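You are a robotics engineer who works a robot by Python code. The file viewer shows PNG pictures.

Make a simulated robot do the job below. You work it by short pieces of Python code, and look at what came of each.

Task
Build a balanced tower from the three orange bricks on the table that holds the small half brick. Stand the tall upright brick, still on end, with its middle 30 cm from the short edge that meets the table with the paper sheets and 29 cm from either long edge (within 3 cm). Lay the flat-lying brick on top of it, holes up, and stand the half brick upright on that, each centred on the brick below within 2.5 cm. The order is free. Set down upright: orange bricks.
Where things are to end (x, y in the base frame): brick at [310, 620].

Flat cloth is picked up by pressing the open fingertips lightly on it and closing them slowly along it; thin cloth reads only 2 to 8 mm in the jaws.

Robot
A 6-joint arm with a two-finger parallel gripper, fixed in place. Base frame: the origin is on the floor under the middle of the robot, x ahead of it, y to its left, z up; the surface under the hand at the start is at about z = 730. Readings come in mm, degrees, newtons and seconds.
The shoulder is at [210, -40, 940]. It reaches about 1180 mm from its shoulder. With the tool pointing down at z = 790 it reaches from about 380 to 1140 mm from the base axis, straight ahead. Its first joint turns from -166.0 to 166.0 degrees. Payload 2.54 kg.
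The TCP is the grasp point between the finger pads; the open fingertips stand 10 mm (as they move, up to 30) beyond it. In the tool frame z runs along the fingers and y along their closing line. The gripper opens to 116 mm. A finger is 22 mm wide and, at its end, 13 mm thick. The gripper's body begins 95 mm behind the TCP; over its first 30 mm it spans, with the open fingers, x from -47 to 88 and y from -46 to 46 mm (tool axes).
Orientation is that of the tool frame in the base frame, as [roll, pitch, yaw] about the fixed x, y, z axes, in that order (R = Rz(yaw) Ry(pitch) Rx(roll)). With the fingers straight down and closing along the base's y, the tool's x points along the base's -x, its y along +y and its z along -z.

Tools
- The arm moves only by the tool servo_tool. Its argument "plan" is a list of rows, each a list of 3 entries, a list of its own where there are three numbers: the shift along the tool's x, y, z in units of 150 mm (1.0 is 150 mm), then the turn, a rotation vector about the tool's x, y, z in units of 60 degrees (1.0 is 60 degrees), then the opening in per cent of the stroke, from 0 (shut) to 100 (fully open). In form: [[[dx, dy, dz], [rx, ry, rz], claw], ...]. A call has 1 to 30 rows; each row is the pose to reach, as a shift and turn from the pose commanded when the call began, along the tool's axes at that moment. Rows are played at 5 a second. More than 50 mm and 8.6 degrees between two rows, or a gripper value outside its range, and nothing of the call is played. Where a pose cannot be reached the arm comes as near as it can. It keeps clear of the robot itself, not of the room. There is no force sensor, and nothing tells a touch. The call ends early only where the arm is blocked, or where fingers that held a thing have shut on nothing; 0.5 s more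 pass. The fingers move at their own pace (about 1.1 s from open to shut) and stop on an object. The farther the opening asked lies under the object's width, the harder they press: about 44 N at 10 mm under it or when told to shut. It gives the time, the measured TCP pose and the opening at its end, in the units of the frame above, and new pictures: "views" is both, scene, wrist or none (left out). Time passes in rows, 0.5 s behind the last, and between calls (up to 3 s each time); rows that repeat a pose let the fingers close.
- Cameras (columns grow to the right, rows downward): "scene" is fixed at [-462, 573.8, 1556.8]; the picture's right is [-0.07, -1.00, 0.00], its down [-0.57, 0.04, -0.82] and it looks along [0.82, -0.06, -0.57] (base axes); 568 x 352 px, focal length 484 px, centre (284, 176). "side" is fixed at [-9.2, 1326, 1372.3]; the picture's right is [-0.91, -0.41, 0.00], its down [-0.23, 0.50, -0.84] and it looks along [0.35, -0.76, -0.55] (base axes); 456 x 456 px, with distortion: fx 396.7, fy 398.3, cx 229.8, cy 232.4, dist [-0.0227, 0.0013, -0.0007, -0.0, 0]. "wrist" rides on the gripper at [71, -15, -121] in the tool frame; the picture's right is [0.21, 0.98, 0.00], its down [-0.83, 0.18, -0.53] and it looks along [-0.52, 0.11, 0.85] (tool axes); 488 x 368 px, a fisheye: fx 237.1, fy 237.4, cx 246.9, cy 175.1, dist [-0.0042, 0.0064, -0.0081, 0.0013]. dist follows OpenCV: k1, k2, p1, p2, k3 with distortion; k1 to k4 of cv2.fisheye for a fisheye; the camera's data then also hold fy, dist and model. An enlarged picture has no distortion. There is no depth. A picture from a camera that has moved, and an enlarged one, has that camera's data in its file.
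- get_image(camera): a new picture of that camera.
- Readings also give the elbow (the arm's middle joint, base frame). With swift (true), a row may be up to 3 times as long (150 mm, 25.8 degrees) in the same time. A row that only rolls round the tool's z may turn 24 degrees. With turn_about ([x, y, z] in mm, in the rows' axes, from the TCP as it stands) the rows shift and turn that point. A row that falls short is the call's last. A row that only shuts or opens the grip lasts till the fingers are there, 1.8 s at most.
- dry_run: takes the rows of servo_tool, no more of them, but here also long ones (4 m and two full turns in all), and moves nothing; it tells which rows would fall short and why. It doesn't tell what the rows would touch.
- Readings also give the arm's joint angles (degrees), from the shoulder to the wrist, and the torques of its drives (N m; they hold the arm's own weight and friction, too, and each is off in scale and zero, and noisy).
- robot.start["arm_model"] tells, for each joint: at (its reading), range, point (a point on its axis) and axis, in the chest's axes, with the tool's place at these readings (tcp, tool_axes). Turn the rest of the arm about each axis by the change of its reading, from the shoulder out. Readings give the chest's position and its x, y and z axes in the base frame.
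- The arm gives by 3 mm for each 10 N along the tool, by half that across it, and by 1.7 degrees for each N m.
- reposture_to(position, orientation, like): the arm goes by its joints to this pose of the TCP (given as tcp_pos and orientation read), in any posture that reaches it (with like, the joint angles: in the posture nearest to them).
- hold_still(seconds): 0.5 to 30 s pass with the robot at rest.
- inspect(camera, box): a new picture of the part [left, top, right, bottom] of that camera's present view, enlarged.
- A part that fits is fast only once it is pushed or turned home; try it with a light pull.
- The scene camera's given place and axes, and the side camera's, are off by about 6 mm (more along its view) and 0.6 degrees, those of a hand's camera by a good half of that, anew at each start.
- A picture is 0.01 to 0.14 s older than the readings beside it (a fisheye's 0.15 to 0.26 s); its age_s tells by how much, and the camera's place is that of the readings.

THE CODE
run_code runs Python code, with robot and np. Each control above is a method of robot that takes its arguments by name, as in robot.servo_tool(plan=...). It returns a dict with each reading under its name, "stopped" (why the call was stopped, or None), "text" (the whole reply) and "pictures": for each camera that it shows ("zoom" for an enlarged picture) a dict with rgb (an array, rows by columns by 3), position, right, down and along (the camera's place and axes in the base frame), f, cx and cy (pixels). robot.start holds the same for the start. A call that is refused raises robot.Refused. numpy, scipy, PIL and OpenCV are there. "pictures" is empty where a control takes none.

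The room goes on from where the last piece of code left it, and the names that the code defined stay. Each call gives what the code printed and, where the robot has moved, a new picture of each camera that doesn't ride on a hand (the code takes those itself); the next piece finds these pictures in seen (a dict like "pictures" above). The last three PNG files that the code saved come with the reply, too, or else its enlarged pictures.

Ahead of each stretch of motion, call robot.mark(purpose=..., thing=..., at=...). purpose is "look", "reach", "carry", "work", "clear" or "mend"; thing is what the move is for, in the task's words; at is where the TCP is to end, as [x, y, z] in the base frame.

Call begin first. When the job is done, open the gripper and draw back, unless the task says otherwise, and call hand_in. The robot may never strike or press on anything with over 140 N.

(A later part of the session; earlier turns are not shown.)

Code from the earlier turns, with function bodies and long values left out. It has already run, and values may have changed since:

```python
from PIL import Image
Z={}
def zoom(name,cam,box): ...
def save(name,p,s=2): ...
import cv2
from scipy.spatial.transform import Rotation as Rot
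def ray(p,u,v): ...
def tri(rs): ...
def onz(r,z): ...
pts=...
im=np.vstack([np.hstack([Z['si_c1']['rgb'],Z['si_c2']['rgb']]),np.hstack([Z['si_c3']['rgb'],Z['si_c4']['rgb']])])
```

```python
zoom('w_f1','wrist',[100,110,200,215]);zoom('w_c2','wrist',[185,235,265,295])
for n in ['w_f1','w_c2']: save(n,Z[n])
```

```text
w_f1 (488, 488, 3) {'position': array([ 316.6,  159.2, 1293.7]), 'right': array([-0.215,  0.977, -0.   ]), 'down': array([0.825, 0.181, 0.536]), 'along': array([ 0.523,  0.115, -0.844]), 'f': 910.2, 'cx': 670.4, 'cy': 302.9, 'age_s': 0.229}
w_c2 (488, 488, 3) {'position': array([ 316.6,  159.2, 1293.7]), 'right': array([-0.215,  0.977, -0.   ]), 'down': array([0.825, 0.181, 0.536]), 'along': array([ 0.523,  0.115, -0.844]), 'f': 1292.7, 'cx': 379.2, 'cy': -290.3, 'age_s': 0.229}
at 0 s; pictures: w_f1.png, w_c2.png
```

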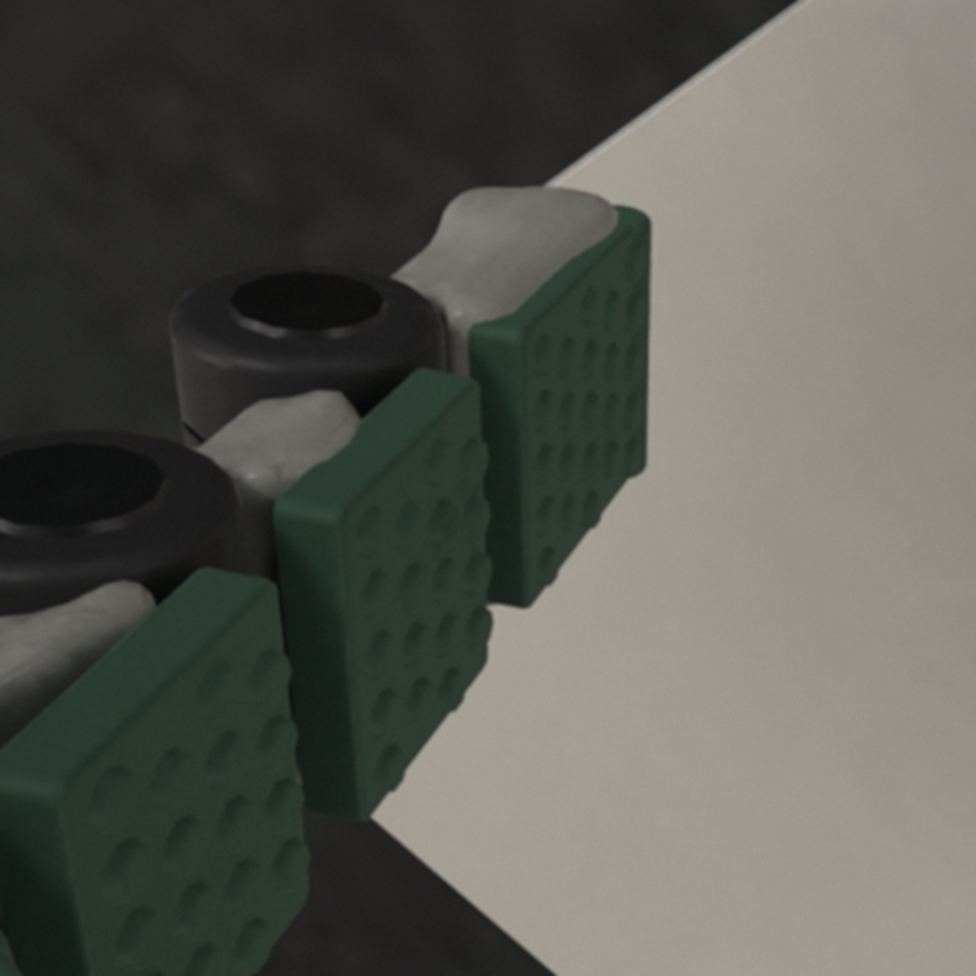

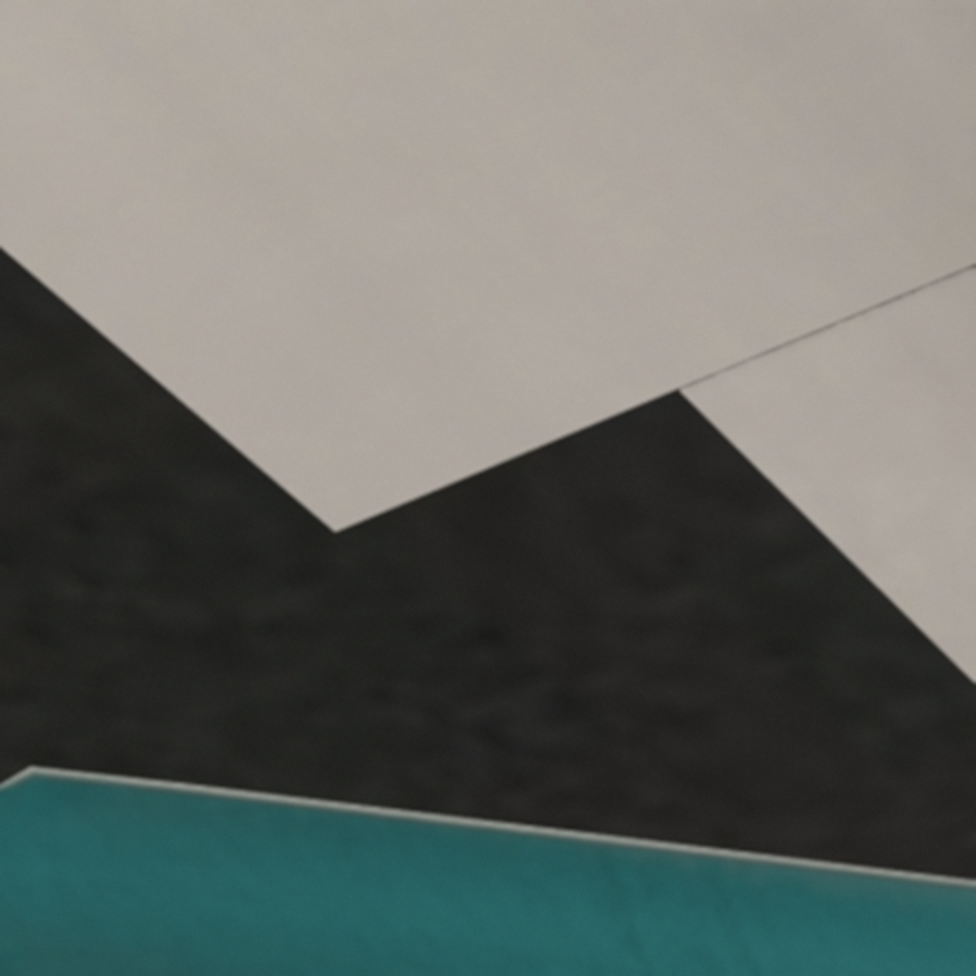

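```python
from scipy.optimize import least_squares
def Rof(o): return Rot.from_euler('xyz',o,degrees=True).as_matrix()
P0={'sc':np.zeros(6),'si':np.zeros(6),'w':np.zeros(6),'tz':np.array([732.]),'dim':np.array([194.,92,57,97]),
    'tall':np.array([371.,788,41]),'flat':np.array([654.,433,-16.7]),'half':np.array([332.,424,65.6]),
    'table':np.array([520.,390,-48,1200,580]),'J':np.array([1050.,250]),'fing':np.array([10.5,10.])}
def camfix(p,c):
    A=np.array([p['right'],p['down'],p['along']]).T
    U,_,Vt=np.linalg.svd(A);A=U@Vt
    return np.array(p['position'])+A@c[:3],A@Rot.from_rotvec(np.radians(c[3:])).as_matrix()
def proj(name,X,P):
    p=Z[name];o,A=camfix(p,P[name.split('_')[0]])
    q=(np.asarray(X)-o)@A
    return np.stack([p['f']*q[...,0]/q[...,2]+p['cx'],p['f']*q[...,1]/q[...,2]+p['cy']],-1)
def cray(name,u,v,P,s=2):
    p=Z[name];o,A=camfix(p,P[name.split('_')[0]])
    d=A@np.array([(u/s-p['cx'])/p['f'],(v/s-p['cy'])/p['f'],1]);return o,d/np.linalg.norm(d)
def Rz(a): return Rot.from_euler('z',a,degrees=True).as_matrix()
def dims(k,P):
    L,W,T,H=P['dim']; return {'tall':(W,T,L),'flat':(L,W,T),'half':(W,T,H)}[k[:4]]
def B(k,a,b,c):
    def f(P):
        d=dims(k,P);x,y,yaw=P[k]
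        z0=P['tz'][0]+{'flat2':P['dim'][0],'half2':P['dim'][0]+P['dim'][2]}.get(k,0)
        return np.array([x,y,z0])+Rz(yaw)@np.array([a*d[0]/2,b*d[1]/2,c*d[2]])
    return f
def TB(a,b):
    def f(P):
        x,y,yaw,L,W=P['table'];return np.array([x,y,P['tz'][0]])+Rz(yaw)@np.array([a*L/2,b*W/2,0])
    return f
Jf=lambda P:np.array([*P['J'],P['tz'][0]])
def FG(r,a,b):
    p=np.array(r['tcp_pos']);R=Rof(r['orientation'])
    return lambda P:p+R@np.array([a*P['fing'][0],b*58.1,P['fing'][1]])
obs=[]
def add(name,f,u,v,s=2,sig=1.5): obs.append((name,f,np.array([u,v])/s,sig))
idx={'tall':[(1,1,1),(-1,1,1),(-1,-1,1),(1,-1,1),(1,1,0),(-1,1,0)],'flat':[(1,1,1),(1,-1,1),(-1,-1,1),(-1,1,1),(-1,1,0),(-1,-1,0)],'half':[(1,-1,1),(-1,-1,1),(-1,1,1),(1,1,1),(1,1,0),(-1,1,0)]}
for k in pts:
    for (a,b),i in zip(pts[k],idx[k]):
        add('sc_'+k,B(k,*i),*a);add('si_'+k,B(k,*i),*b)
add('sc_tall',B('tall',-1,-1,0),728,580);add('si_flat',B('flat',1,1,0),108,482);add('si_half',B('half',1,-1,0),234,649)
for i,uv in [((-1,1,0),(283,335)),((-1,1,1),(467,351)),((1,1,1),(697,611)),((1,-1,1),(488,813)),((-1,-1,1),(260,580)),((-1,-1,0),(118,529))]: add('w_half',B('half',*i),*uv)
for i,uv in [((-1,-1,0),(524,140)),((-1,-1,1),(587,240)),((1,-1,0),(123,637)),((1,-1,1),(149,763)),((1,1,1),(398,871))]: add('w_flat',B('flat',*i),*uv)
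for i,uv in [((-1,1,0),(278,346)),((-1,-1,0),(146,404)),((1,-1,0),(148,549)),((1,-1,1),(574,750)),((-1,-1,1),(611,561)),((-1,1,1),(827,486)),((1,1,1),(765,686))]: add('w_tall',B('tall',*i),*uv)
add('sc_c1',TB(-1,1),398,358);add('sc_c2',TB(1,1),531,264);add('sc_c3',TB(1,-1),658,353);add('sc_c2',Jf,239,437)
add('si_c1',TB(-1,1),212,246,1);add('si_c2',TB(1,1),653-456,185,1);add('si_c2',Jf,667.5-456,270,1);add('si_c3',TB(1,-1),219,653-456,1);add('si_c4',TB(-1,-1),733-456,676-456,1)
add('w_c2',TB(1,1),335,533);add('w_c2',Jf,678,389);add('w_tall',TB(-1,1),726,431)
s0=robot.start
add('sc_h',FG(s0,1,-1),722,631,sig=3);add('sc_h',FG(s0,-1,-1),682,591,sig=3)
add('si_h',FG(s0,1,-1),542,616,sig=3);add('si_h',FG(s0,-1,-1),465,611,sig=3)
add('sc_h',FG(s0,1,1),257,640,sig=3)
add('w_f1',FG(s0,1,-1),651,213,sig=5);add('w_f1',FG(s0,-1,-1),647,472,sig=5)
add('w_flat',FG(s0,1,1),714,256,sig=5);add('w_flat',FG(s0,-1,1),582,522,sig=5)
def solve(Pinit,verbose=True):
    keys=list(Pinit);ns=[len(Pinit[k]) for k in keys]
    def un(x):
        o={};i=0
        for k,n in zip(keys,ns):o[k]=x[i:i+n];i+=n
        return o
    def res(x):
        P=un(x);r=[(proj(n,f(P),P)-uv)/s for n,f,uv,s in obs]
        r+=[P['sc']/np.array([4,4,8,.4,.4,.4]),P['si']/np.array([4,4,8,.4,.4,.4]),P['w']/np.array([2.5,2.5,4,.25,.25,.25]),(P['tz']-730)/5,(P['fing']-[10.5,10])/1.0]
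        return np.concatenate(r)
    s=least_squares(res,np.concatenate([Pinit[k] for k in keys]),loss='soft_l1',f_scale=2)
    P=un(s.x);sd=un(np.sqrt(np.diag(np.linalg.pinv(s.jac.T@s.jac))))
    if verbose:
        for k in keys:print(k,P[k].round(2),'+-',sd[k].round(2))
        e=[(n,np.round(proj(n,f(P),P)-uv,1)) for n,f,uv,s in obs]
        print('rms',np.sqrt(np.mean([x[1]**2 for x in e])),[x for x in e if np.abs(x[1]).max()>2.5])
    return P
P=solve(P0)
x,y,yaw,L,W=P['table'];print('target',np.array([x,y,0])+Rz(yaw)@np.array([-L/2+300,0,0]))
```

```text
sc [ 0.2   3.12 -1.42 -0.56 -0.03 -0.44] +- [2.24 1.57 3.66 0.06 0.11 0.08]
si [-2.36 -1.04  1.78 -0.    0.03 -0.02] +- [2.61 2.19 4.4  0.05 0.11 0.08]
w [-2.15  1.09  1.94  0.21  0.14  0.05] +- [0.45 0.66 1.07 0.08 0.1  0.11]
tz [730.42] +- [2.01]
dim [198.32  90.6   58.5   98.24] +- [0.82 0.43 0.33 0.56]
tall [369.4  787.75  41.35] +- [1.43 2.4  0.3 ]
flat [651.86 433.42 -16.4 ] +- [1.51 1.37 0.18]
half [330.8  421.33  65.68] +- [0.85 1.08 0.24]
table [ 520.23  409.38  -45.12 1197.39  578.63] +- [1.26 1.36 0.12 4.55 2.32]
J [1046.05  292.11] +- [3.06 1.79]
fing [11.07  9.91] +- [0.35 0.92]
rms 0.6847234141214639 []
target [309.462 621.033   0.   ]
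at 0 s; pictures: none, as the robot has not moved
```

```python
R0=Rof([180,0,180])
def Rpsi(a): return Rz(a)@R0
cmd={'p':np.array([387.3,175.4,1172.0]),'R':R0.copy(),'g':100.}
def bez(C,n=400):
    from math import comb
    C=np.array(C,float);t=np.linspace(0,1,n)[:,None];m=len(C)-1
    return sum(comb(m,i)*t**i*(1-t)**(m-i)*C[i] for i in range(m+1))
def sm(t): t=np.clip(t,0,1);return t*t*(3-2*t)
def path(C,R1,n,g1=None,rot=(0,1),gr=(0,1),curve=None):
    c=bez([cmd['p']]+list(C)) if curve is None else curve
    s=np.r_[0,np.cumsum(np.linalg.norm(np.diff(c,axis=0),axis=1))]
    rv=Rot.from_matrix(cmd['R'].T@R1).as_rotvec();out=[];g1=cmd['g'] if g1 is None else g1
    for i in range(1,n+1):
        t=i/n;u=sm(t)*s[-1]
        p=np.array([np.interp(u,s,c[:,k]) for k in range(3)])
        out.append((p,cmd['R']@Rot.from_rotvec(rv*sm((t-rot[0])/(rot[1]-rot[0]))).as_matrix(),cmd['g']+(g1-cmd['g'])*float(np.clip((t-gr[0])/(gr[1]-gr[0]),0,1))))
    return out
def rows(T):
    return [[(cmd['R'].T@(p-cmd['p'])/150).tolist(),(Rot.from_matrix(cmd['R'].T@R).as_rotvec(degrees=True)/60).tolist(),float(g)] for p,R,g in T]
def check(T):
    ps=np.array([cmd['p']]+[t[0] for t in T]);Rs=[cmd['R']]+[t[1] for t in T]
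    print('rows',len(T),'max step',np.linalg.norm(np.diff(ps,axis=0),axis=1).max().round(1),'max turn',round(max(np.degrees(Rot.from_matrix(a.T@b).magnitude()) for a,b in zip(Rs,Rs[1:])),1))
    print(robot.dry_run(plan=rows(T))['text'])
log=[]
def go(T,views='none'):
    r=robot.servo_tool(plan=rows(T),views=views)
    cmd['p'],cmd['R'],cmd['g']=T[-1][0].copy(),T[-1][1].copy(),T[-1][2]
    log.append(r);print(r['text']);print('stopped',r['stopped'],'cmd',cmd['p'],'err',np.array(r['tcp_pos'])-cmd['p'])
    return r
x,y,yaw=P['tall']
T=path([[380,450,1150],[x,y,1120],[x,y,975]],Rpsi(yaw),23,rot=(0,.85))
check(T);print(np.array([t[0] for t in T]).round(0))
# top hole of the tall brick
n=Rz(yaw)@np.array([0,1,0]);c=B('tall',0,1,1)(P)
for uv in [(462,316),(467,409)]:
    o,d=cray('si_tall',*uv,P);print(o+d*((c-o)@n)/(d@n)-c)
```

```text
rows 23 max step 44.4 max turn 3.2
every row is in reach
[[ 387.  179. 1172.]
 [ 387.  190. 1171.]
 [ 386.  207. 1169.]
 [ 386.  230. 1168.]
 [ 385.  258. 1165.]
 [ 384.  290. 1162.]
 [ 383.  326. 1159.]
 [ 382.  364. 1155.]
 [ 381.  405. 1150.]
 [ 380.  448. 1145.]
 [ 378.  492. 1138.]
 [ 377.  535. 1130.]
 [ 376.  578. 1121.]
 [ 375.  620. 1110.]
 [ 373.  659. 1098.]
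 [ 372.  695. 1083.]
 [ 371.  727. 1066.]
 [ 370.  753. 1047.]
 [ 370.  771. 1026.]
 [ 370.  782. 1006.]
 [ 369.  787.  989.]
 [ 369.  788.  979.]
 [ 369.  788.  975.]]
[ -0.202  -0.178 -29.501]
[  0.566   0.499 -58.75 ]
at 0 s; pictures: scene, side
```

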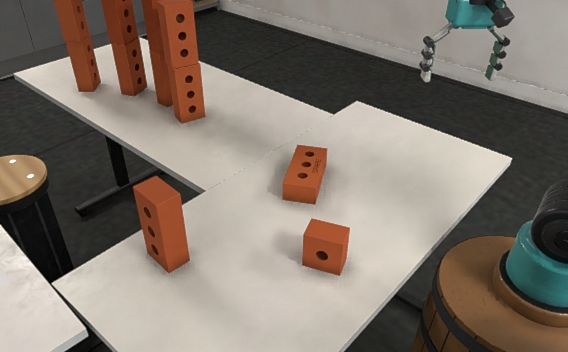

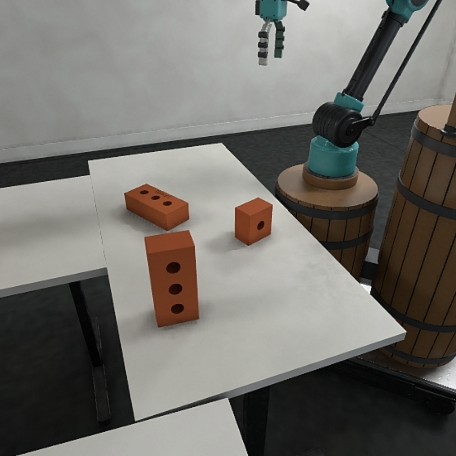

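```python
T=path([[380,450,1150],[x,y,1120],[x,y,975]],Rpsi(yaw-90),23,rot=(0,.85))
d=robot.dry_run(plan=rows(T))['text'];print(d)
if 'every row is in reach' in d:
    robot.mark(purpose='reach',thing='tall upright brick',at=[float(x),float(y),904.])
    r1=go(T)
    w=robot.get_image(camera='wrist')['pictures']['wrist'];save('w1',w)
    zoom('w_t1','wrist',[130,70,380,290]);save('w_t1',Z['w_t1'])
```

```text
every row is in reach
clock: 5.8
tcp_pos: [369.1, 789.1, 975.8]
orientation: [179.9, 0.0, 131.4]
opening: 116.2
joint angles: [-79.2, 51.0, 0.0, 89.6, -0.1, 89.8, 127.8]
joint torques: [-0.54, -50.21, -0.58, -23.39, -0.13, -0.29, -0.13]
elbow: [274.3, 301.3, 1220.2]
joints allow a turn about the tool's z of: [40.0, -300.0]
chest position: [209.8, 3.1, 939.3]
chest axes: [[1.0, 0.0, -0.0006], [0.0, 1.0, -0.0022], [0.0006, 0.0022, 1.0]]
stopped None cmd [369.403 787.747 975.   ] err [-0.303  1.353  0.8  ]
w_t1 (488, 488, 3) {'position': array([ 310.3,  832. , 1098. ]), 'right': array([0.591, 0.807, 0.003]), 'down': array([ 0.681, -0.501,  0.533]), 'along': array([ 0.432, -0.313, -0.846]), 'f': 379.6, 'cx': 224.1, 'cy': 232.4, 'age_s': 0.243}
at 6 s; pictures: scene, side, w1.png, w_t1.png
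```

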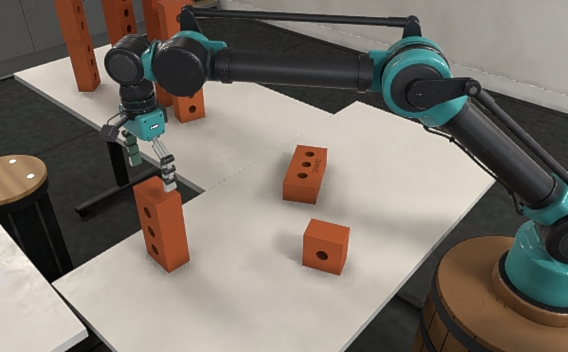

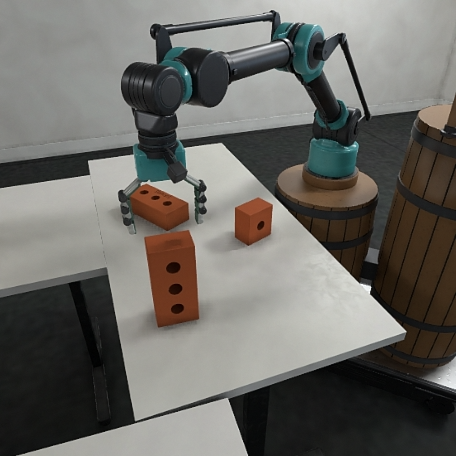

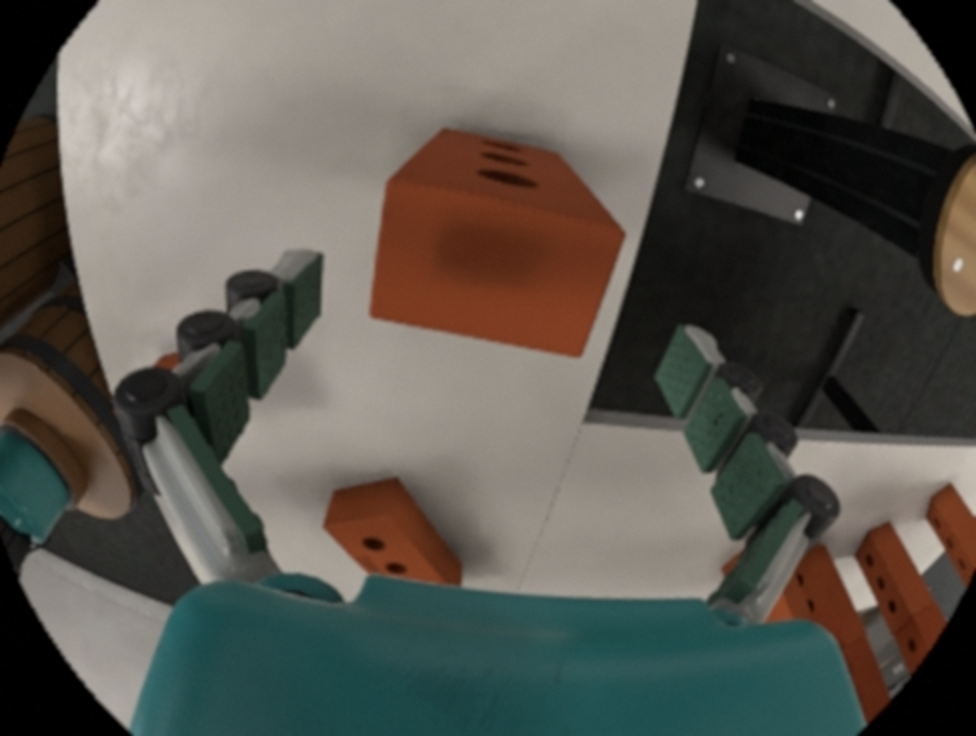

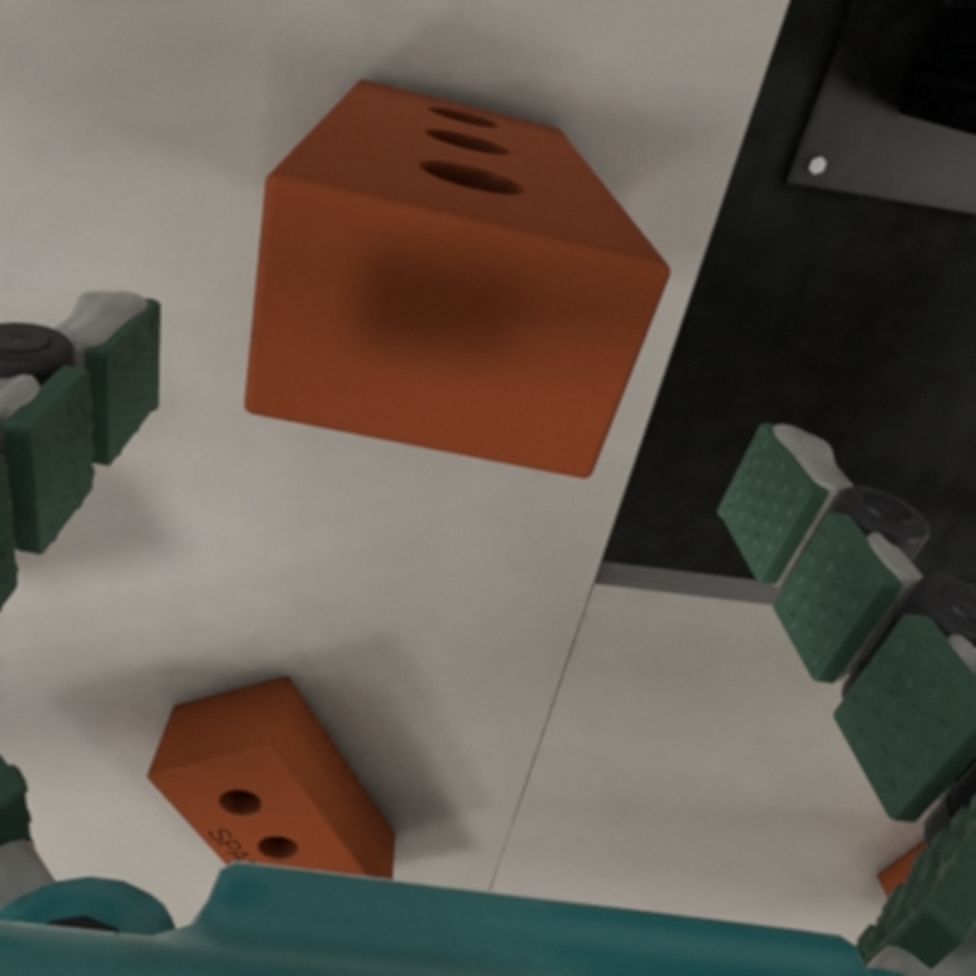

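```python
new=[(B('tall',-1,1,1),(266,177)),(B('tall',1,1,1),(672,268)),(B('tall',1,-1,1),(590,479)),(B('tall',-1,-1,1),(244,411)),(B('tall',-1,1,0),(361,79)),(B('tall',1,1,0),(558,128)),
(B('flat',-1,-1,0),(175,706)),(B('flat',-1,1,0),(289,676)),(B('flat',-1,-1,1),(147,776)),(B('flat',1,1,0),(396,833))]
for f,uv in new:
    print(proj('w_t1',f(P),P)*2,uv);add('w_t1',f,*uv)
P=solve(P)
```

```text
[270.255 177.392] (266, 177)
[674.203 267.993] (672, 268)
[592.6   480.396] (590, 479)
[248.143 416.222] (244, 411)
[358.773  81.407] (361, 79)
[559.642 130.148] (558, 128)
[171.505 706.887] (175, 706)
[286.98  676.096] (289, 676)
[143.944 779.635] (147, 776)
[394.645 835.289] (396, 833)
sc [ 0.9   3.7  -1.69 -0.55 -0.06 -0.5 ] +- [1.63 1.43 1.32 0.06 0.08 0.05]
si [-0.63 -0.94  1.53 -0.01 -0.05 -0.05] +- [1.39 1.28 1.44 0.05 0.07 0.06]
w [-2.04  1.11  1.63  0.2   0.12 -0.02] +- [0.41 0.64 1.02 0.06 0.06 0.05]
tz [729.95] +- [1.17]
dim [198.5   90.65  58.47  98.41] +- [0.39 0.26 0.24 0.43]
tall [368.81 787.55  41.32] +- [0.51 0.5  0.23]
flat [652.11 433.58 -16.35] +- [0.62 0.54 0.14]
half [330.66 421.16  65.74] +- [0.53 0.5  0.22]
table [ 520.5   409.1   -45.04 1198.41  578.98] +- [0.78 0.72 0.07 1.55 0.94]
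J [1046.96  292.46] +- [1.43 1.01]
fing [11.09  9.89] +- [0.35 0.92]
rms 0.7376251819799193 []
at 6 s; pictures: none, as the robot has not moved
```

```python
x,y,yaw=P['tall']
T=path([[x,y-0.7,903]],Rpsi(yaw-90),6)
T+=[(T[-1][0],T[-1][1],0.)]
r2=go(T)
zoom('si_g1','side',[105,190,245,330]);save('si_g1',Z['si_g1'])
zoom('w_g1','wrist',[100,60,400,300]);save('w_g1',Z['w_g1'])
```

```text
clock: 8.7
tcp_pos: [369.9, 785.9, 903.5]
orientation: [-179.9, 0.0, 131.5]
opening: 92.1
joint angles: [-79.1, 51.8, 0.0, 99.4, 0.0, 89.9, 127.6]
joint torques: [0.18, -49.05, -0.01, -20.9, -0.19, -0.34, -0.03]
elbow: [277.8, 306.1, 1214.5]
joints allow a turn about the tool's z of: [40.0, -300.0]
chest position: [209.8, 3.0, 939.3]
chest axes: [[1.0, 0.0, -0.0005], [0.0, 1.0, -0.0021], [0.0005, 0.0021, 1.0]]
stopped None cmd [368.808 786.845 903.   ] err [ 1.092 -0.945  0.5  ]
si_g1 (456, 456, 3) {'position': array([  -9.2, 1326. , 1372.3]), 'right': array([-0.91 , -0.414,  0.   ]), 'down': array([-0.227,  0.499, -0.837]), 'along': array([ 0.347, -0.761, -0.548]), 'f': 1287.0, 'cx': 406.4, 'cy': 138.1, 'age_s': 0.125}
w_g1 (488, 488, 3) {'position': array([ 310.7,  829.8, 1024. ]), 'right': array([ 0.59 ,  0.807, -0.002]), 'down': array([ 0.683, -0.498,  0.534]), 'along': array([ 0.43 , -0.317, -0.845]), 'f': 293.3, 'cx': 236.8, 'cy': 233.8, 'age_s': 0.253}
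at 9 s; pictures: scene, side, si_g1.png, w_g1.png
```

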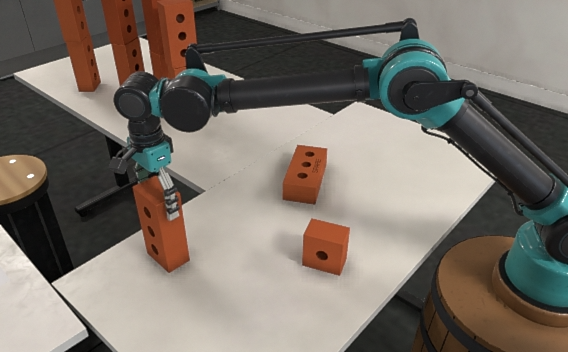

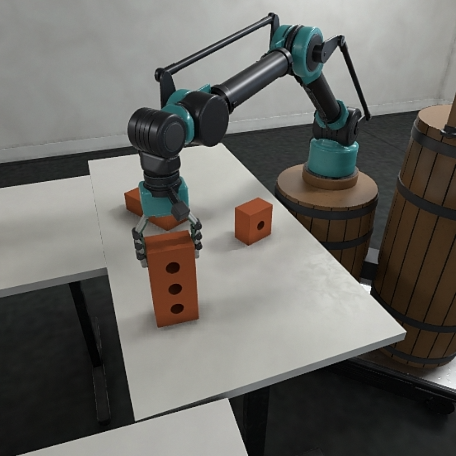

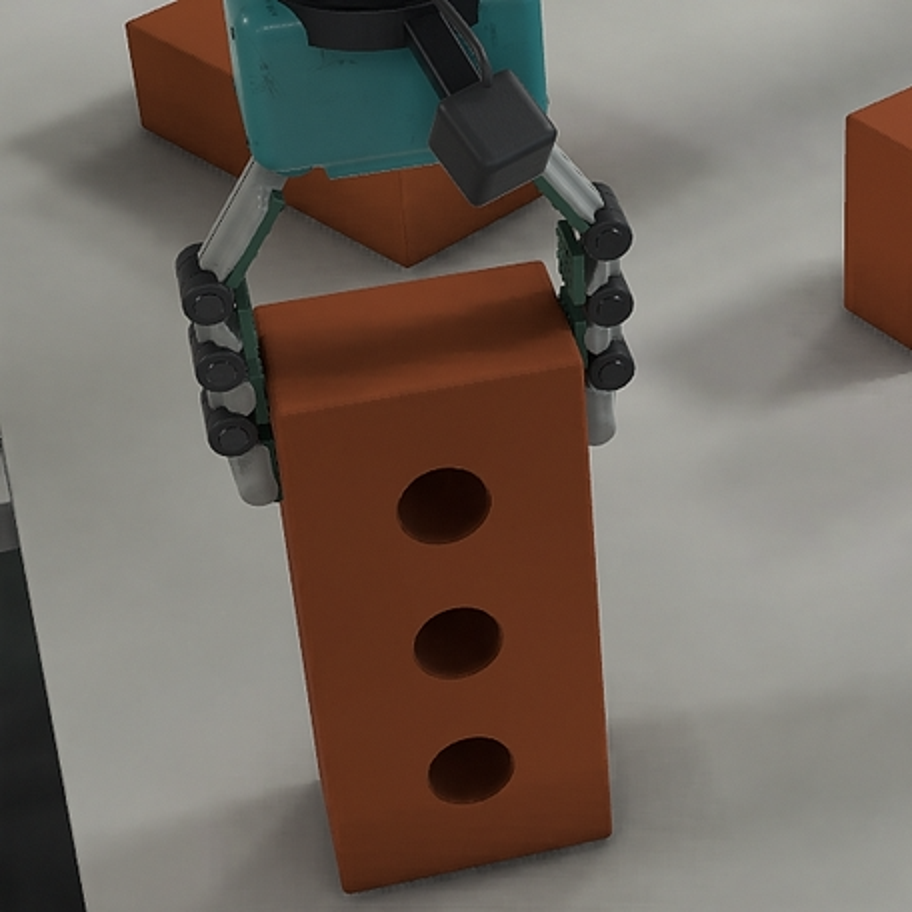

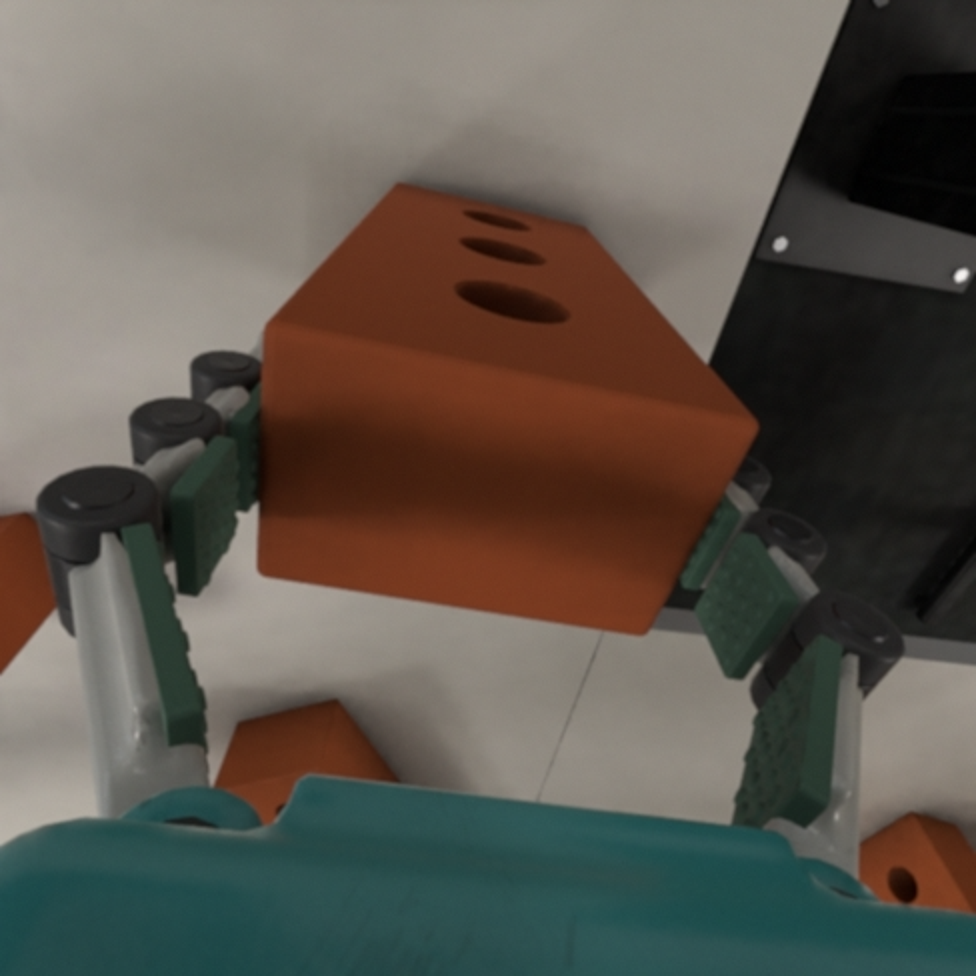

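```python
G=np.array([309.5,620.5])
robot.mark(purpose='carry',thing='tall upright brick',at=[309.5,620.5,903.])
p=cmd['p']
T=path([[p[0],p[1],945],[p[0],p[1],965],[*G,965],[*G,945],[*G,919]],Rpsi(-45),14,rot=(.2,.85))
r3=go(T)
zoom('si_g2','side',[150,160,300,310]);save('si_g2',Z['si_g2'])
zoom('w_g2','wrist',[100,60,400,300]);save('w_g2',Z['w_g2'])
zoom('sc_g2','scene',[180,165,310,300]);save('sc_g2',Z['sc_g2'])
```

```text
clock: 12.9
tcp_pos: [308.3, 623.9, 959.0]
orientation: [177.2, -0.5, 135.5]
opening: 41.9
joint angles: [-82.1, 25.2, 0.0, 110.5, -1.2, 87.4, 126.6]
joint torques: [-0.08, -32.43, -0.98, -18.37, -0.2, -1.79, -0.02]
elbow: [235.3, 148.6, 1343.4]
joints allow a turn about the tool's z of: [40.0, -300.0]
chest position: [209.8, 0.5, 938.2]
chest axes: [[1.0, 0.0, -0.0004], [0.0, 1.0, -0.001], [0.0004, 0.001, 1.0]]
stopped in row 14: the arm was blocked; the commanded pose is now the measured one
stopped stopped in row 14: the arm was blocked; the commanded pose is now the measured one cmd [309.5 620.5 919. ] err [-1.2  3.4 40. ]
si_g2 (456, 456, 3) {'position': array([  -9.2, 1326. , 1372.3]), 'right': array([-0.91 , -0.414,  0.   ]), 'down': array([-0.227,  0.499, -0.837]), 'along': array([ 0.347, -0.761, -0.548]), 'f': 1204.0, 'cx': 242.5, 'cy': 219.9, 'age_s': 0.101}
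w_g2 (488, 488, 3) {'position': array([ 243.8,  658.8, 1084.5]), 'right': array([0.531, 0.846, 0.046]), 'down': array([ 0.702, -0.469,  0.536]), 'along': array([ 0.475, -0.253, -0.843]), 'f': 293.3, 'cx': 236.8, 'cy': 233.8, 'age_s': 0.229}
sc_g2 (352, 568, 3) {'position': array([-462. ,  573.8, 1556.8]), 'right': array([-0.07 , -0.998,  0.   ]), 'down': array([-0.573,  0.04 , -0.818]), 'along': array([ 0.816, -0.057, -0.575]), 'f': 1260.8, 'cx': 385.7, 'cy': 28.7, 'age_s': 0.099}
at 14 s; pictures: scene, side, si_g2.png, w_g2.png, sc_g2.png
```

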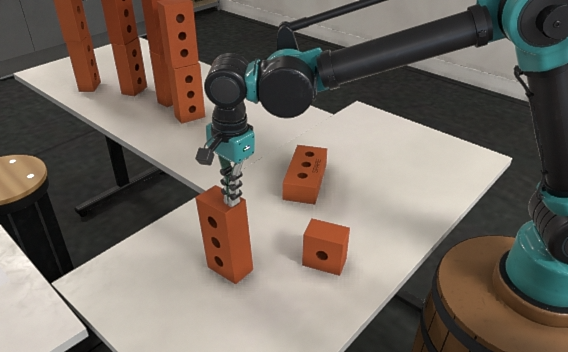

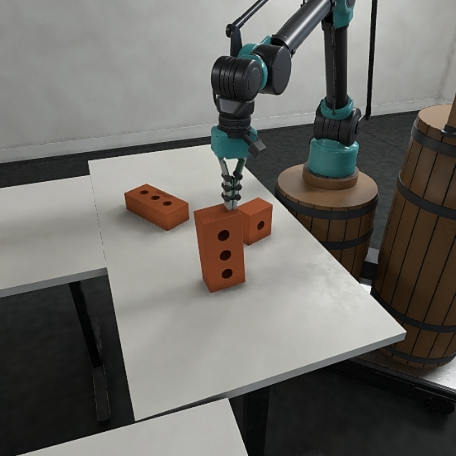

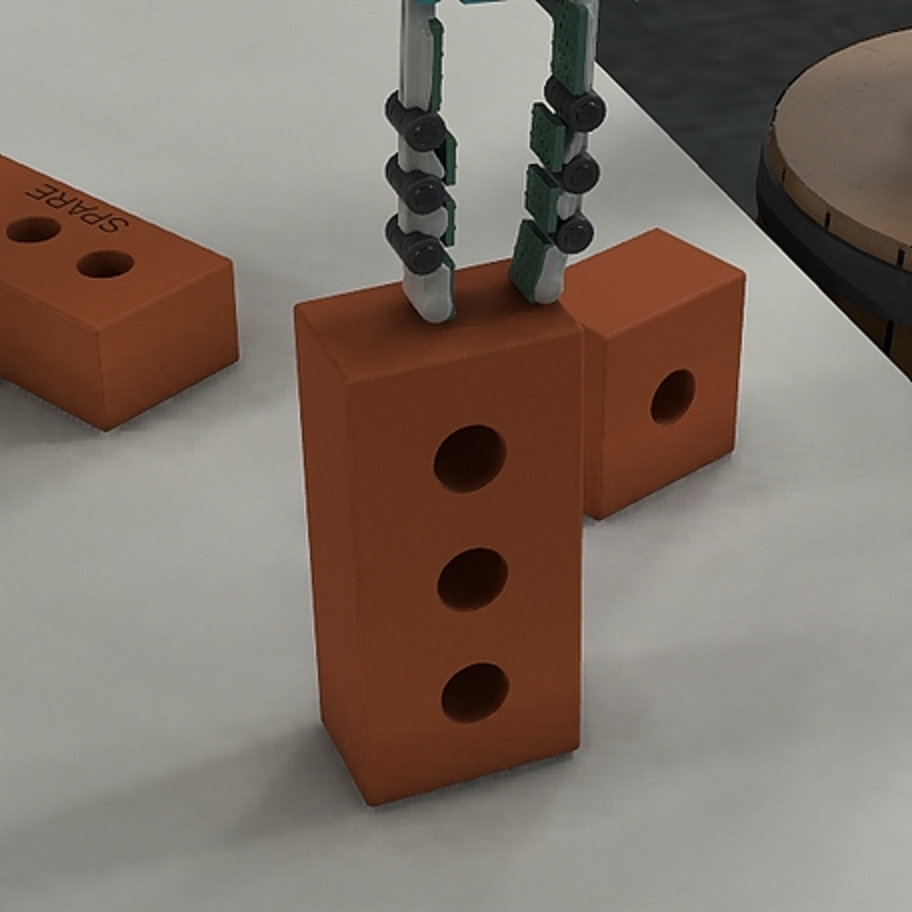

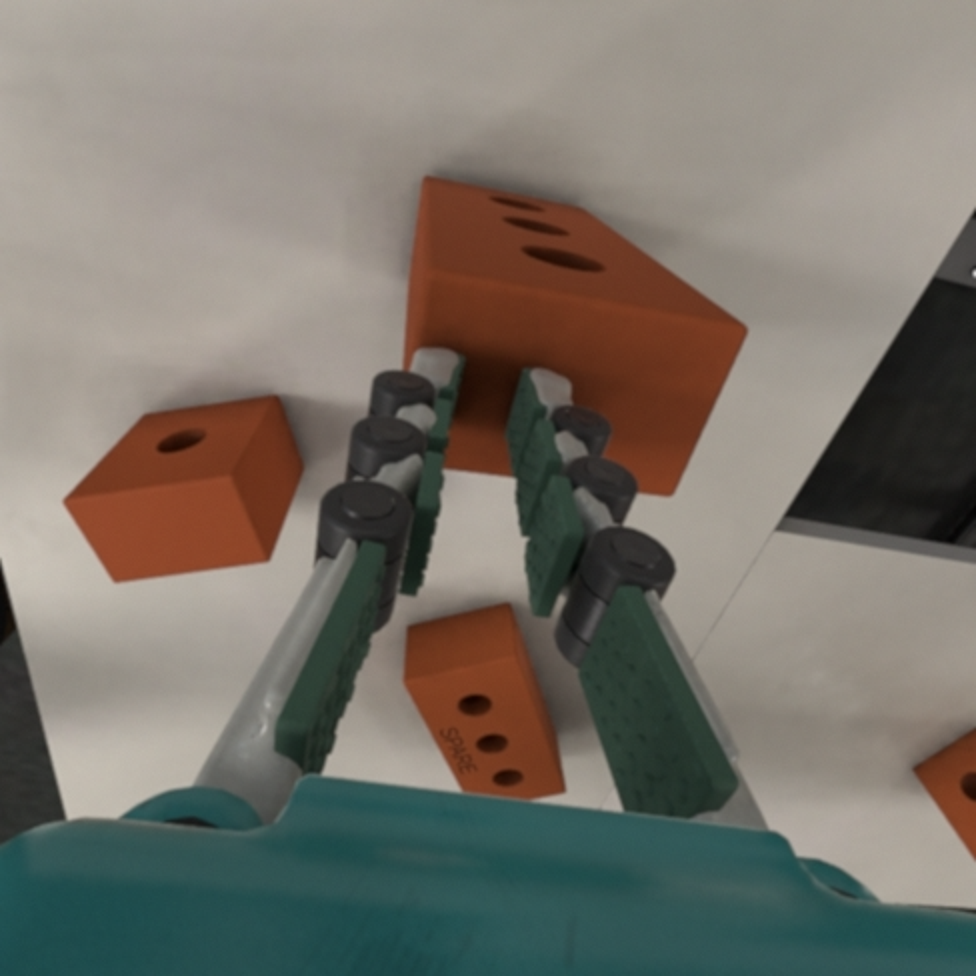

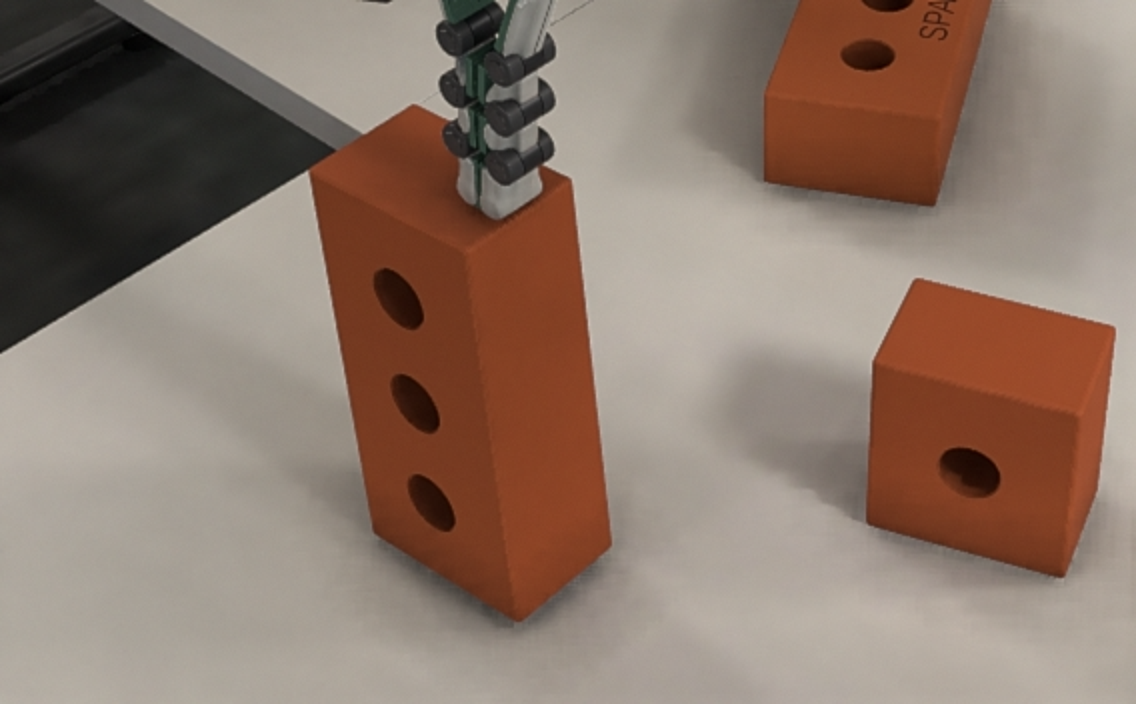

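```python
def fitbrick(k,ob,x0,z0=None,free=False):
    d=dims(k,P);z0=P['tz'][0] if z0 is None else z0
    def X(q,i):
        R=Rz(q[2]) if not free else Rz(q[2])@Rot.from_rotvec(np.radians([q[4],q[5],0])).as_matrix()
        return np.array([q[0],q[1],(q[3] if free else z0)+d[2]/2])+R@np.array([i[0]*d[0]/2,i[1]*d[1]/2,(i[2]-.5)*d[2]])
    f=lambda q:np.concatenate([proj(n,X(q,i),P)-np.array(uv)/2 for n,i,uv in ob])
    s=least_squares(f,list(x0)+([z0,0,0] if free else []));print(k,s.x.round(2),'rms',np.sqrt(np.mean(s.fun**2)).round(2));return s.x
ob=[('si_g2',(1,-1,1),(294,305)),('si_g2',(1,1,1),(348,382)),('si_g2',(-1,1,1),(583,329)),('si_g2',(1,1,0),(370,807)),('si_g2',(-1,1,0),(580,749)),('si_g2',(1,-1,0),(321,722)),
('sc_g2',(1,1,1),(309,171)),('sc_g2',(1,-1,1),(414,103)),('sc_g2',(-1,-1,1),(572,179)),('sc_g2',(-1,1,1),(468,252)),('sc_g2',(1,1,0),(373,532)),('sc_g2',(-1,1,0),(519,624)),('sc_g2',(-1,-1,0),(612,545))]
q=fitbrick('tall',ob,[325,635,45]);fitbrick('tall',ob,[325,635,45],free=True);print(q[:2]-G,np.linalg.norm(q[:2]-G))
print(np.array([t[0] for t in T]).round(1))
print(proj('sc_g2',B('half',-1,1,0)(P),P)*2)
zoom('si_g3','side',[190,160,270,240]);save('si_g3',Z['si_g3'])
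w=robot.get_image(camera='wrist');print(w['text'],w.keys(),{a:b for a,b in w['pictures']['wrist'].items() if a!='rgb'})
```

```text
tall [324.02 644.62  48.97] rms 4.94
tall [320.06 645.92  47.53 736.21  -0.74   1.95] rms 2.28
[14.523 24.123] 28.157056974823156
[[368.8 786.8 906.3]
 [368.7 786.5 915.4]
 [367.4 782.8 928.8]
 [363.1 770.9 941.3]
 [356.6 752.7 949. ]
 [349.1 731.5 953.4]
 [341.1 709.1 955.2]
 [333.1 686.6 955.1]
 [325.4 665.2 953. ]
 [318.6 645.9 948.8]
 [313.  630.4 941.8]
 [310.  621.9 931.3]
 [309.5 620.5 922.3]
 [309.5 620.5 919. ]]
[1063.595  579.724]
si_g3 (456, 456, 3) {'position': array([  -9.2, 1326. , 1372.3]), 'right': array([-0.91 , -0.414,  0.   ]), 'down': array([-0.227,  0.499, -0.837]), 'along': array([ 0.347, -0.761, -0.548]), 'f': 2258.6, 'cx': 226.7, 'cy': 411.8, 'age_s': 0.067}
taken dict_keys(['stopped', 'text', 'taken', 'pictures']) {'position': array([ 243.8,  658.8, 1084.5]), 'right': array([0.531, 0.846, 0.046]), 'down': array([ 0.702, -0.469,  0.536]), 'along': array([ 0.475, -0.253, -0.843]), 'f': 237.1, 'cx': 246.9, 'cy': 175.1, 'fy': 237.4, 'dist': array([-0.004,  0.006, -0.008,  0.001]), 'model': 'fisheye', 'age_s': 0.229}
at 14 s; pictures: si_g3.png
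```

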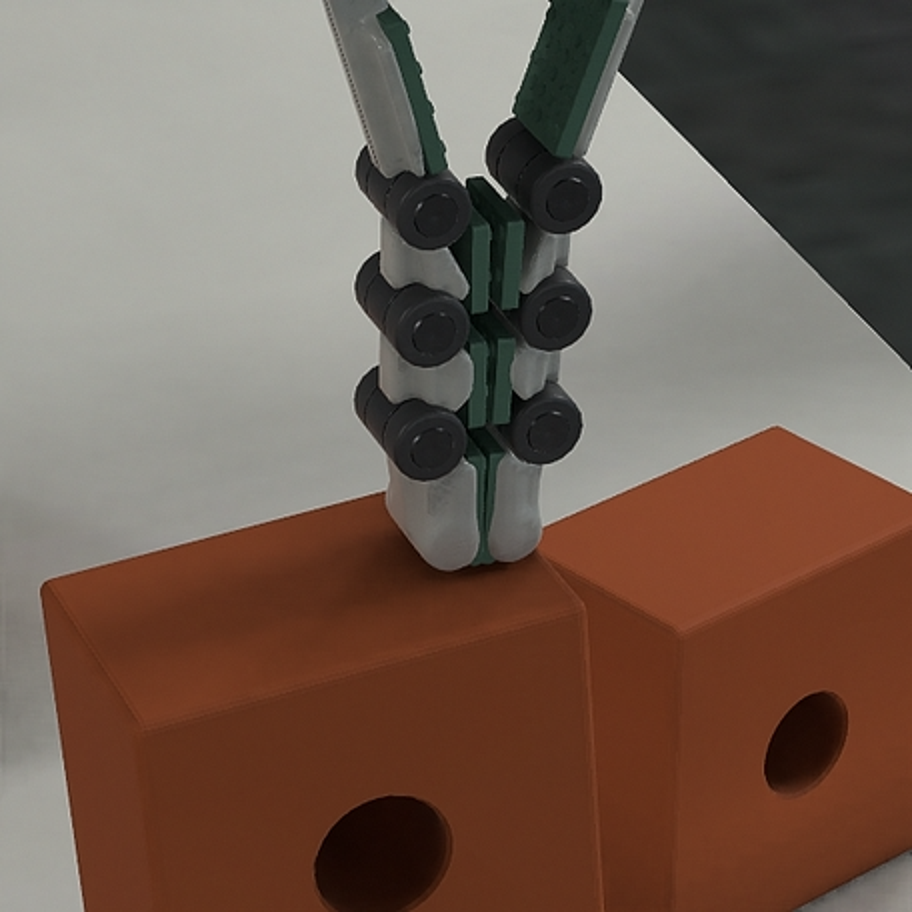

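```python
fitbrick('tall',ob[:6],[325,635,45],free=True);fitbrick('tall',ob[6:],[325,635,45],free=True)
zoom('si_g4','side',[150,160,300,310]);save('si_g4',Z['si_g4'])
zoom('w_g4','wrist',[100,60,400,300]);save('w_g4',Z['w_g4'])
zoom('sc_g4','scene',[180,165,310,300]);save('sc_g4',Z['sc_g4'])
```

```text
tall [323.06 638.4   47.03 728.13   0.43   0.69] rms 0.31
tall [326.3  645.66  46.86 732.15   0.01   3.74] rms 0.23
si_g4 (456, 456, 3) {'position': array([  -9.2, 1326. , 1372.3]), 'right': array([-0.91 , -0.414,  0.   ]), 'down': array([-0.227,  0.499, -0.837]), 'along': array([ 0.347, -0.761, -0.548]), 'f': 1204.0, 'cx': 242.5, 'cy': 219.9, 'age_s': 0.067}
w_g4 (488, 488, 3) {'position': array([ 243.8,  658.8, 1084.5]), 'right': array([0.531, 0.846, 0.046]), 'down': array([ 0.702, -0.469,  0.536]), 'along': array([ 0.475, -0.253, -0.843]), 'f': 293.3, 'cx': 236.8, 'cy': 233.8, 'age_s': 0.229}
sc_g4 (352, 568, 3) {'position': array([-462. ,  573.8, 1556.8]), 'right': array([-0.07 , -0.998,  0.   ]), 'down': array([-0.573,  0.04 , -0.818]), 'along': array([ 0.816, -0.057, -0.575]), 'f': 1260.8, 'cx': 385.7, 'cy': 28.7, 'age_s': 0.099}
at 14 s; pictures: si_g4.png, w_g4.png, sc_g4.png
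```

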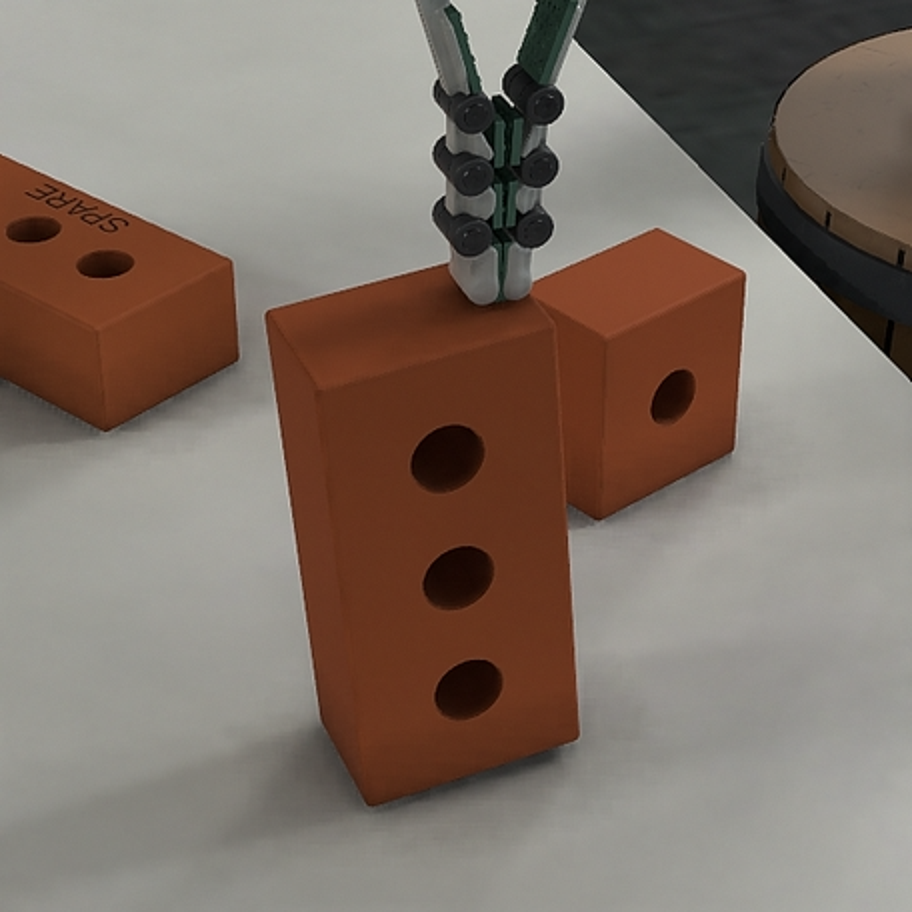

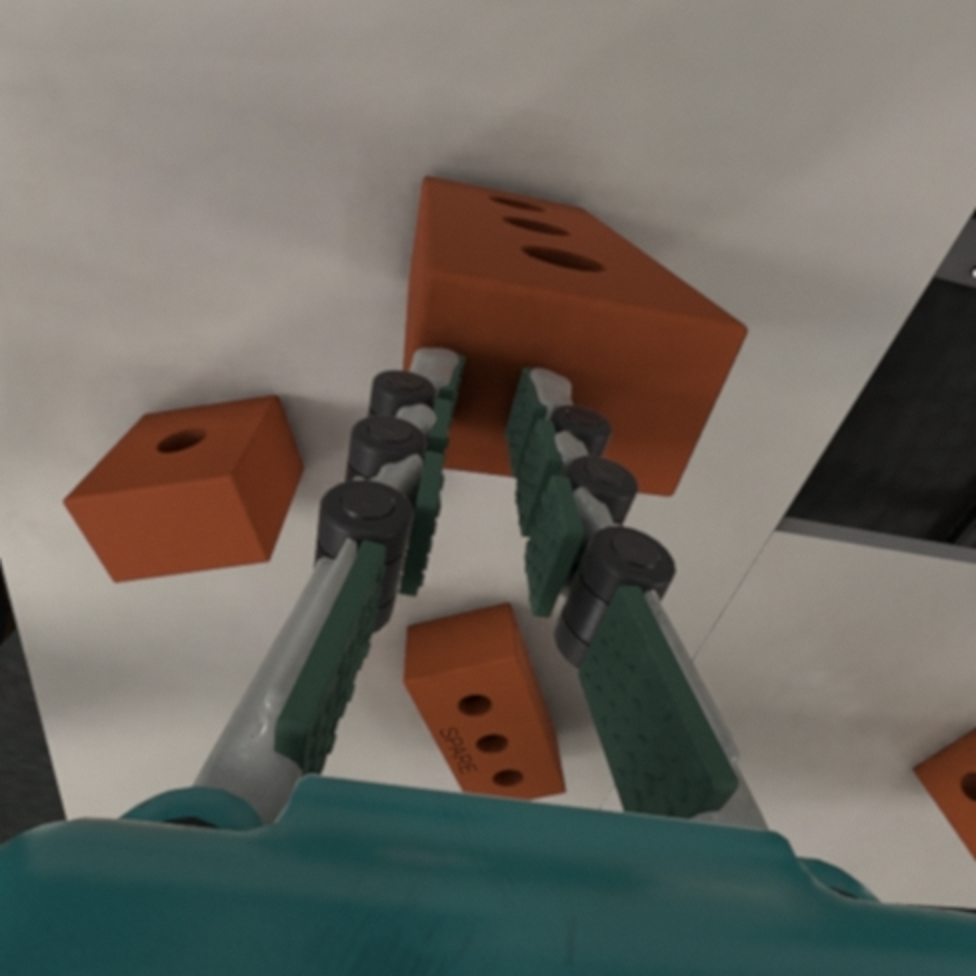

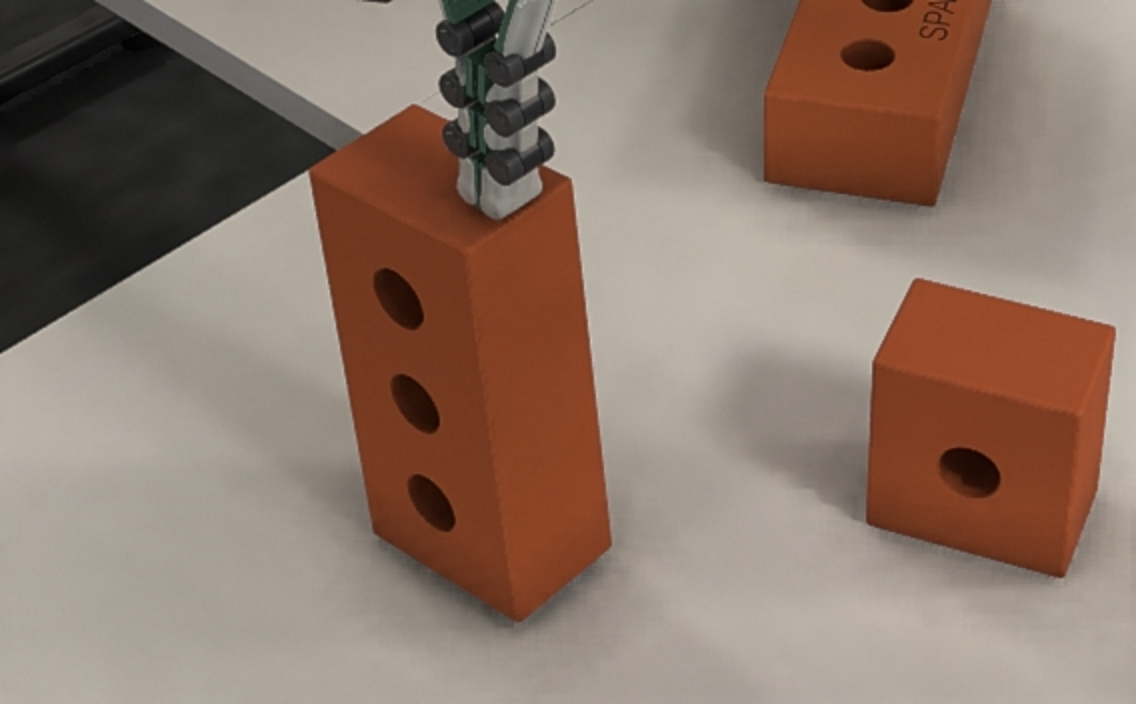

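```python
cmd['p']=np.array(r3['tcp_pos'],float);cmd['R']=Rof(r3['orientation']);cmd['g']=0.
def go(T,views='none'):
    r=robot.servo_tool(plan=rows(T),views=views)
    cmd['p'],cmd['R'],cmd['g']=T[-1][0].copy(),T[-1][1].copy(),T[-1][2]
    log.append(r);print(r['text']);print('cmd',cmd['p'],'err',np.array(r['tcp_pos'])-cmd['p'])
    if r['stopped']: cmd['p']=np.array(r['tcp_pos'],float);cmd['R']=Rof(r['orientation'])
    return r
robot.mark(purpose='mend',thing='tall upright brick',at=[322.,640.,978.])
p=cmd['p']
T=path([[p[0],p[1],980],[p[0],p[1],980],[322,640,978]],Rpsi(-43),10,g1=100,rot=(.4,1),gr=(.45,1))
r4=go(T)
```

```text
clock: 16.0
tcp_pos: [322.7, 640.0, 978.6]
orientation: [179.4, -0.2, 136.8]
opening: 115.9
joint angles: [-80.7, 27.5, 0.0, 106.1, -0.2, 89.3, 123.8]
joint torques: [-0.75, -36.67, -0.65, -22.08, -0.11, -0.36, -0.04]
elbow: [241.2, 162.0, 1335.3]
joints allow a turn about the tool's z of: [40.0, -290.0]
chest position: [209.9, 1.0, 938.2]
chest axes: [[1.0, 0.0, -0.0005], [0.0, 1.0, -0.0016], [0.0005, 0.0016, 1.0]]
cmd [322. 640. 978.] err [0.7 0.  0.6]
at 16 s; pictures: scene, side
```

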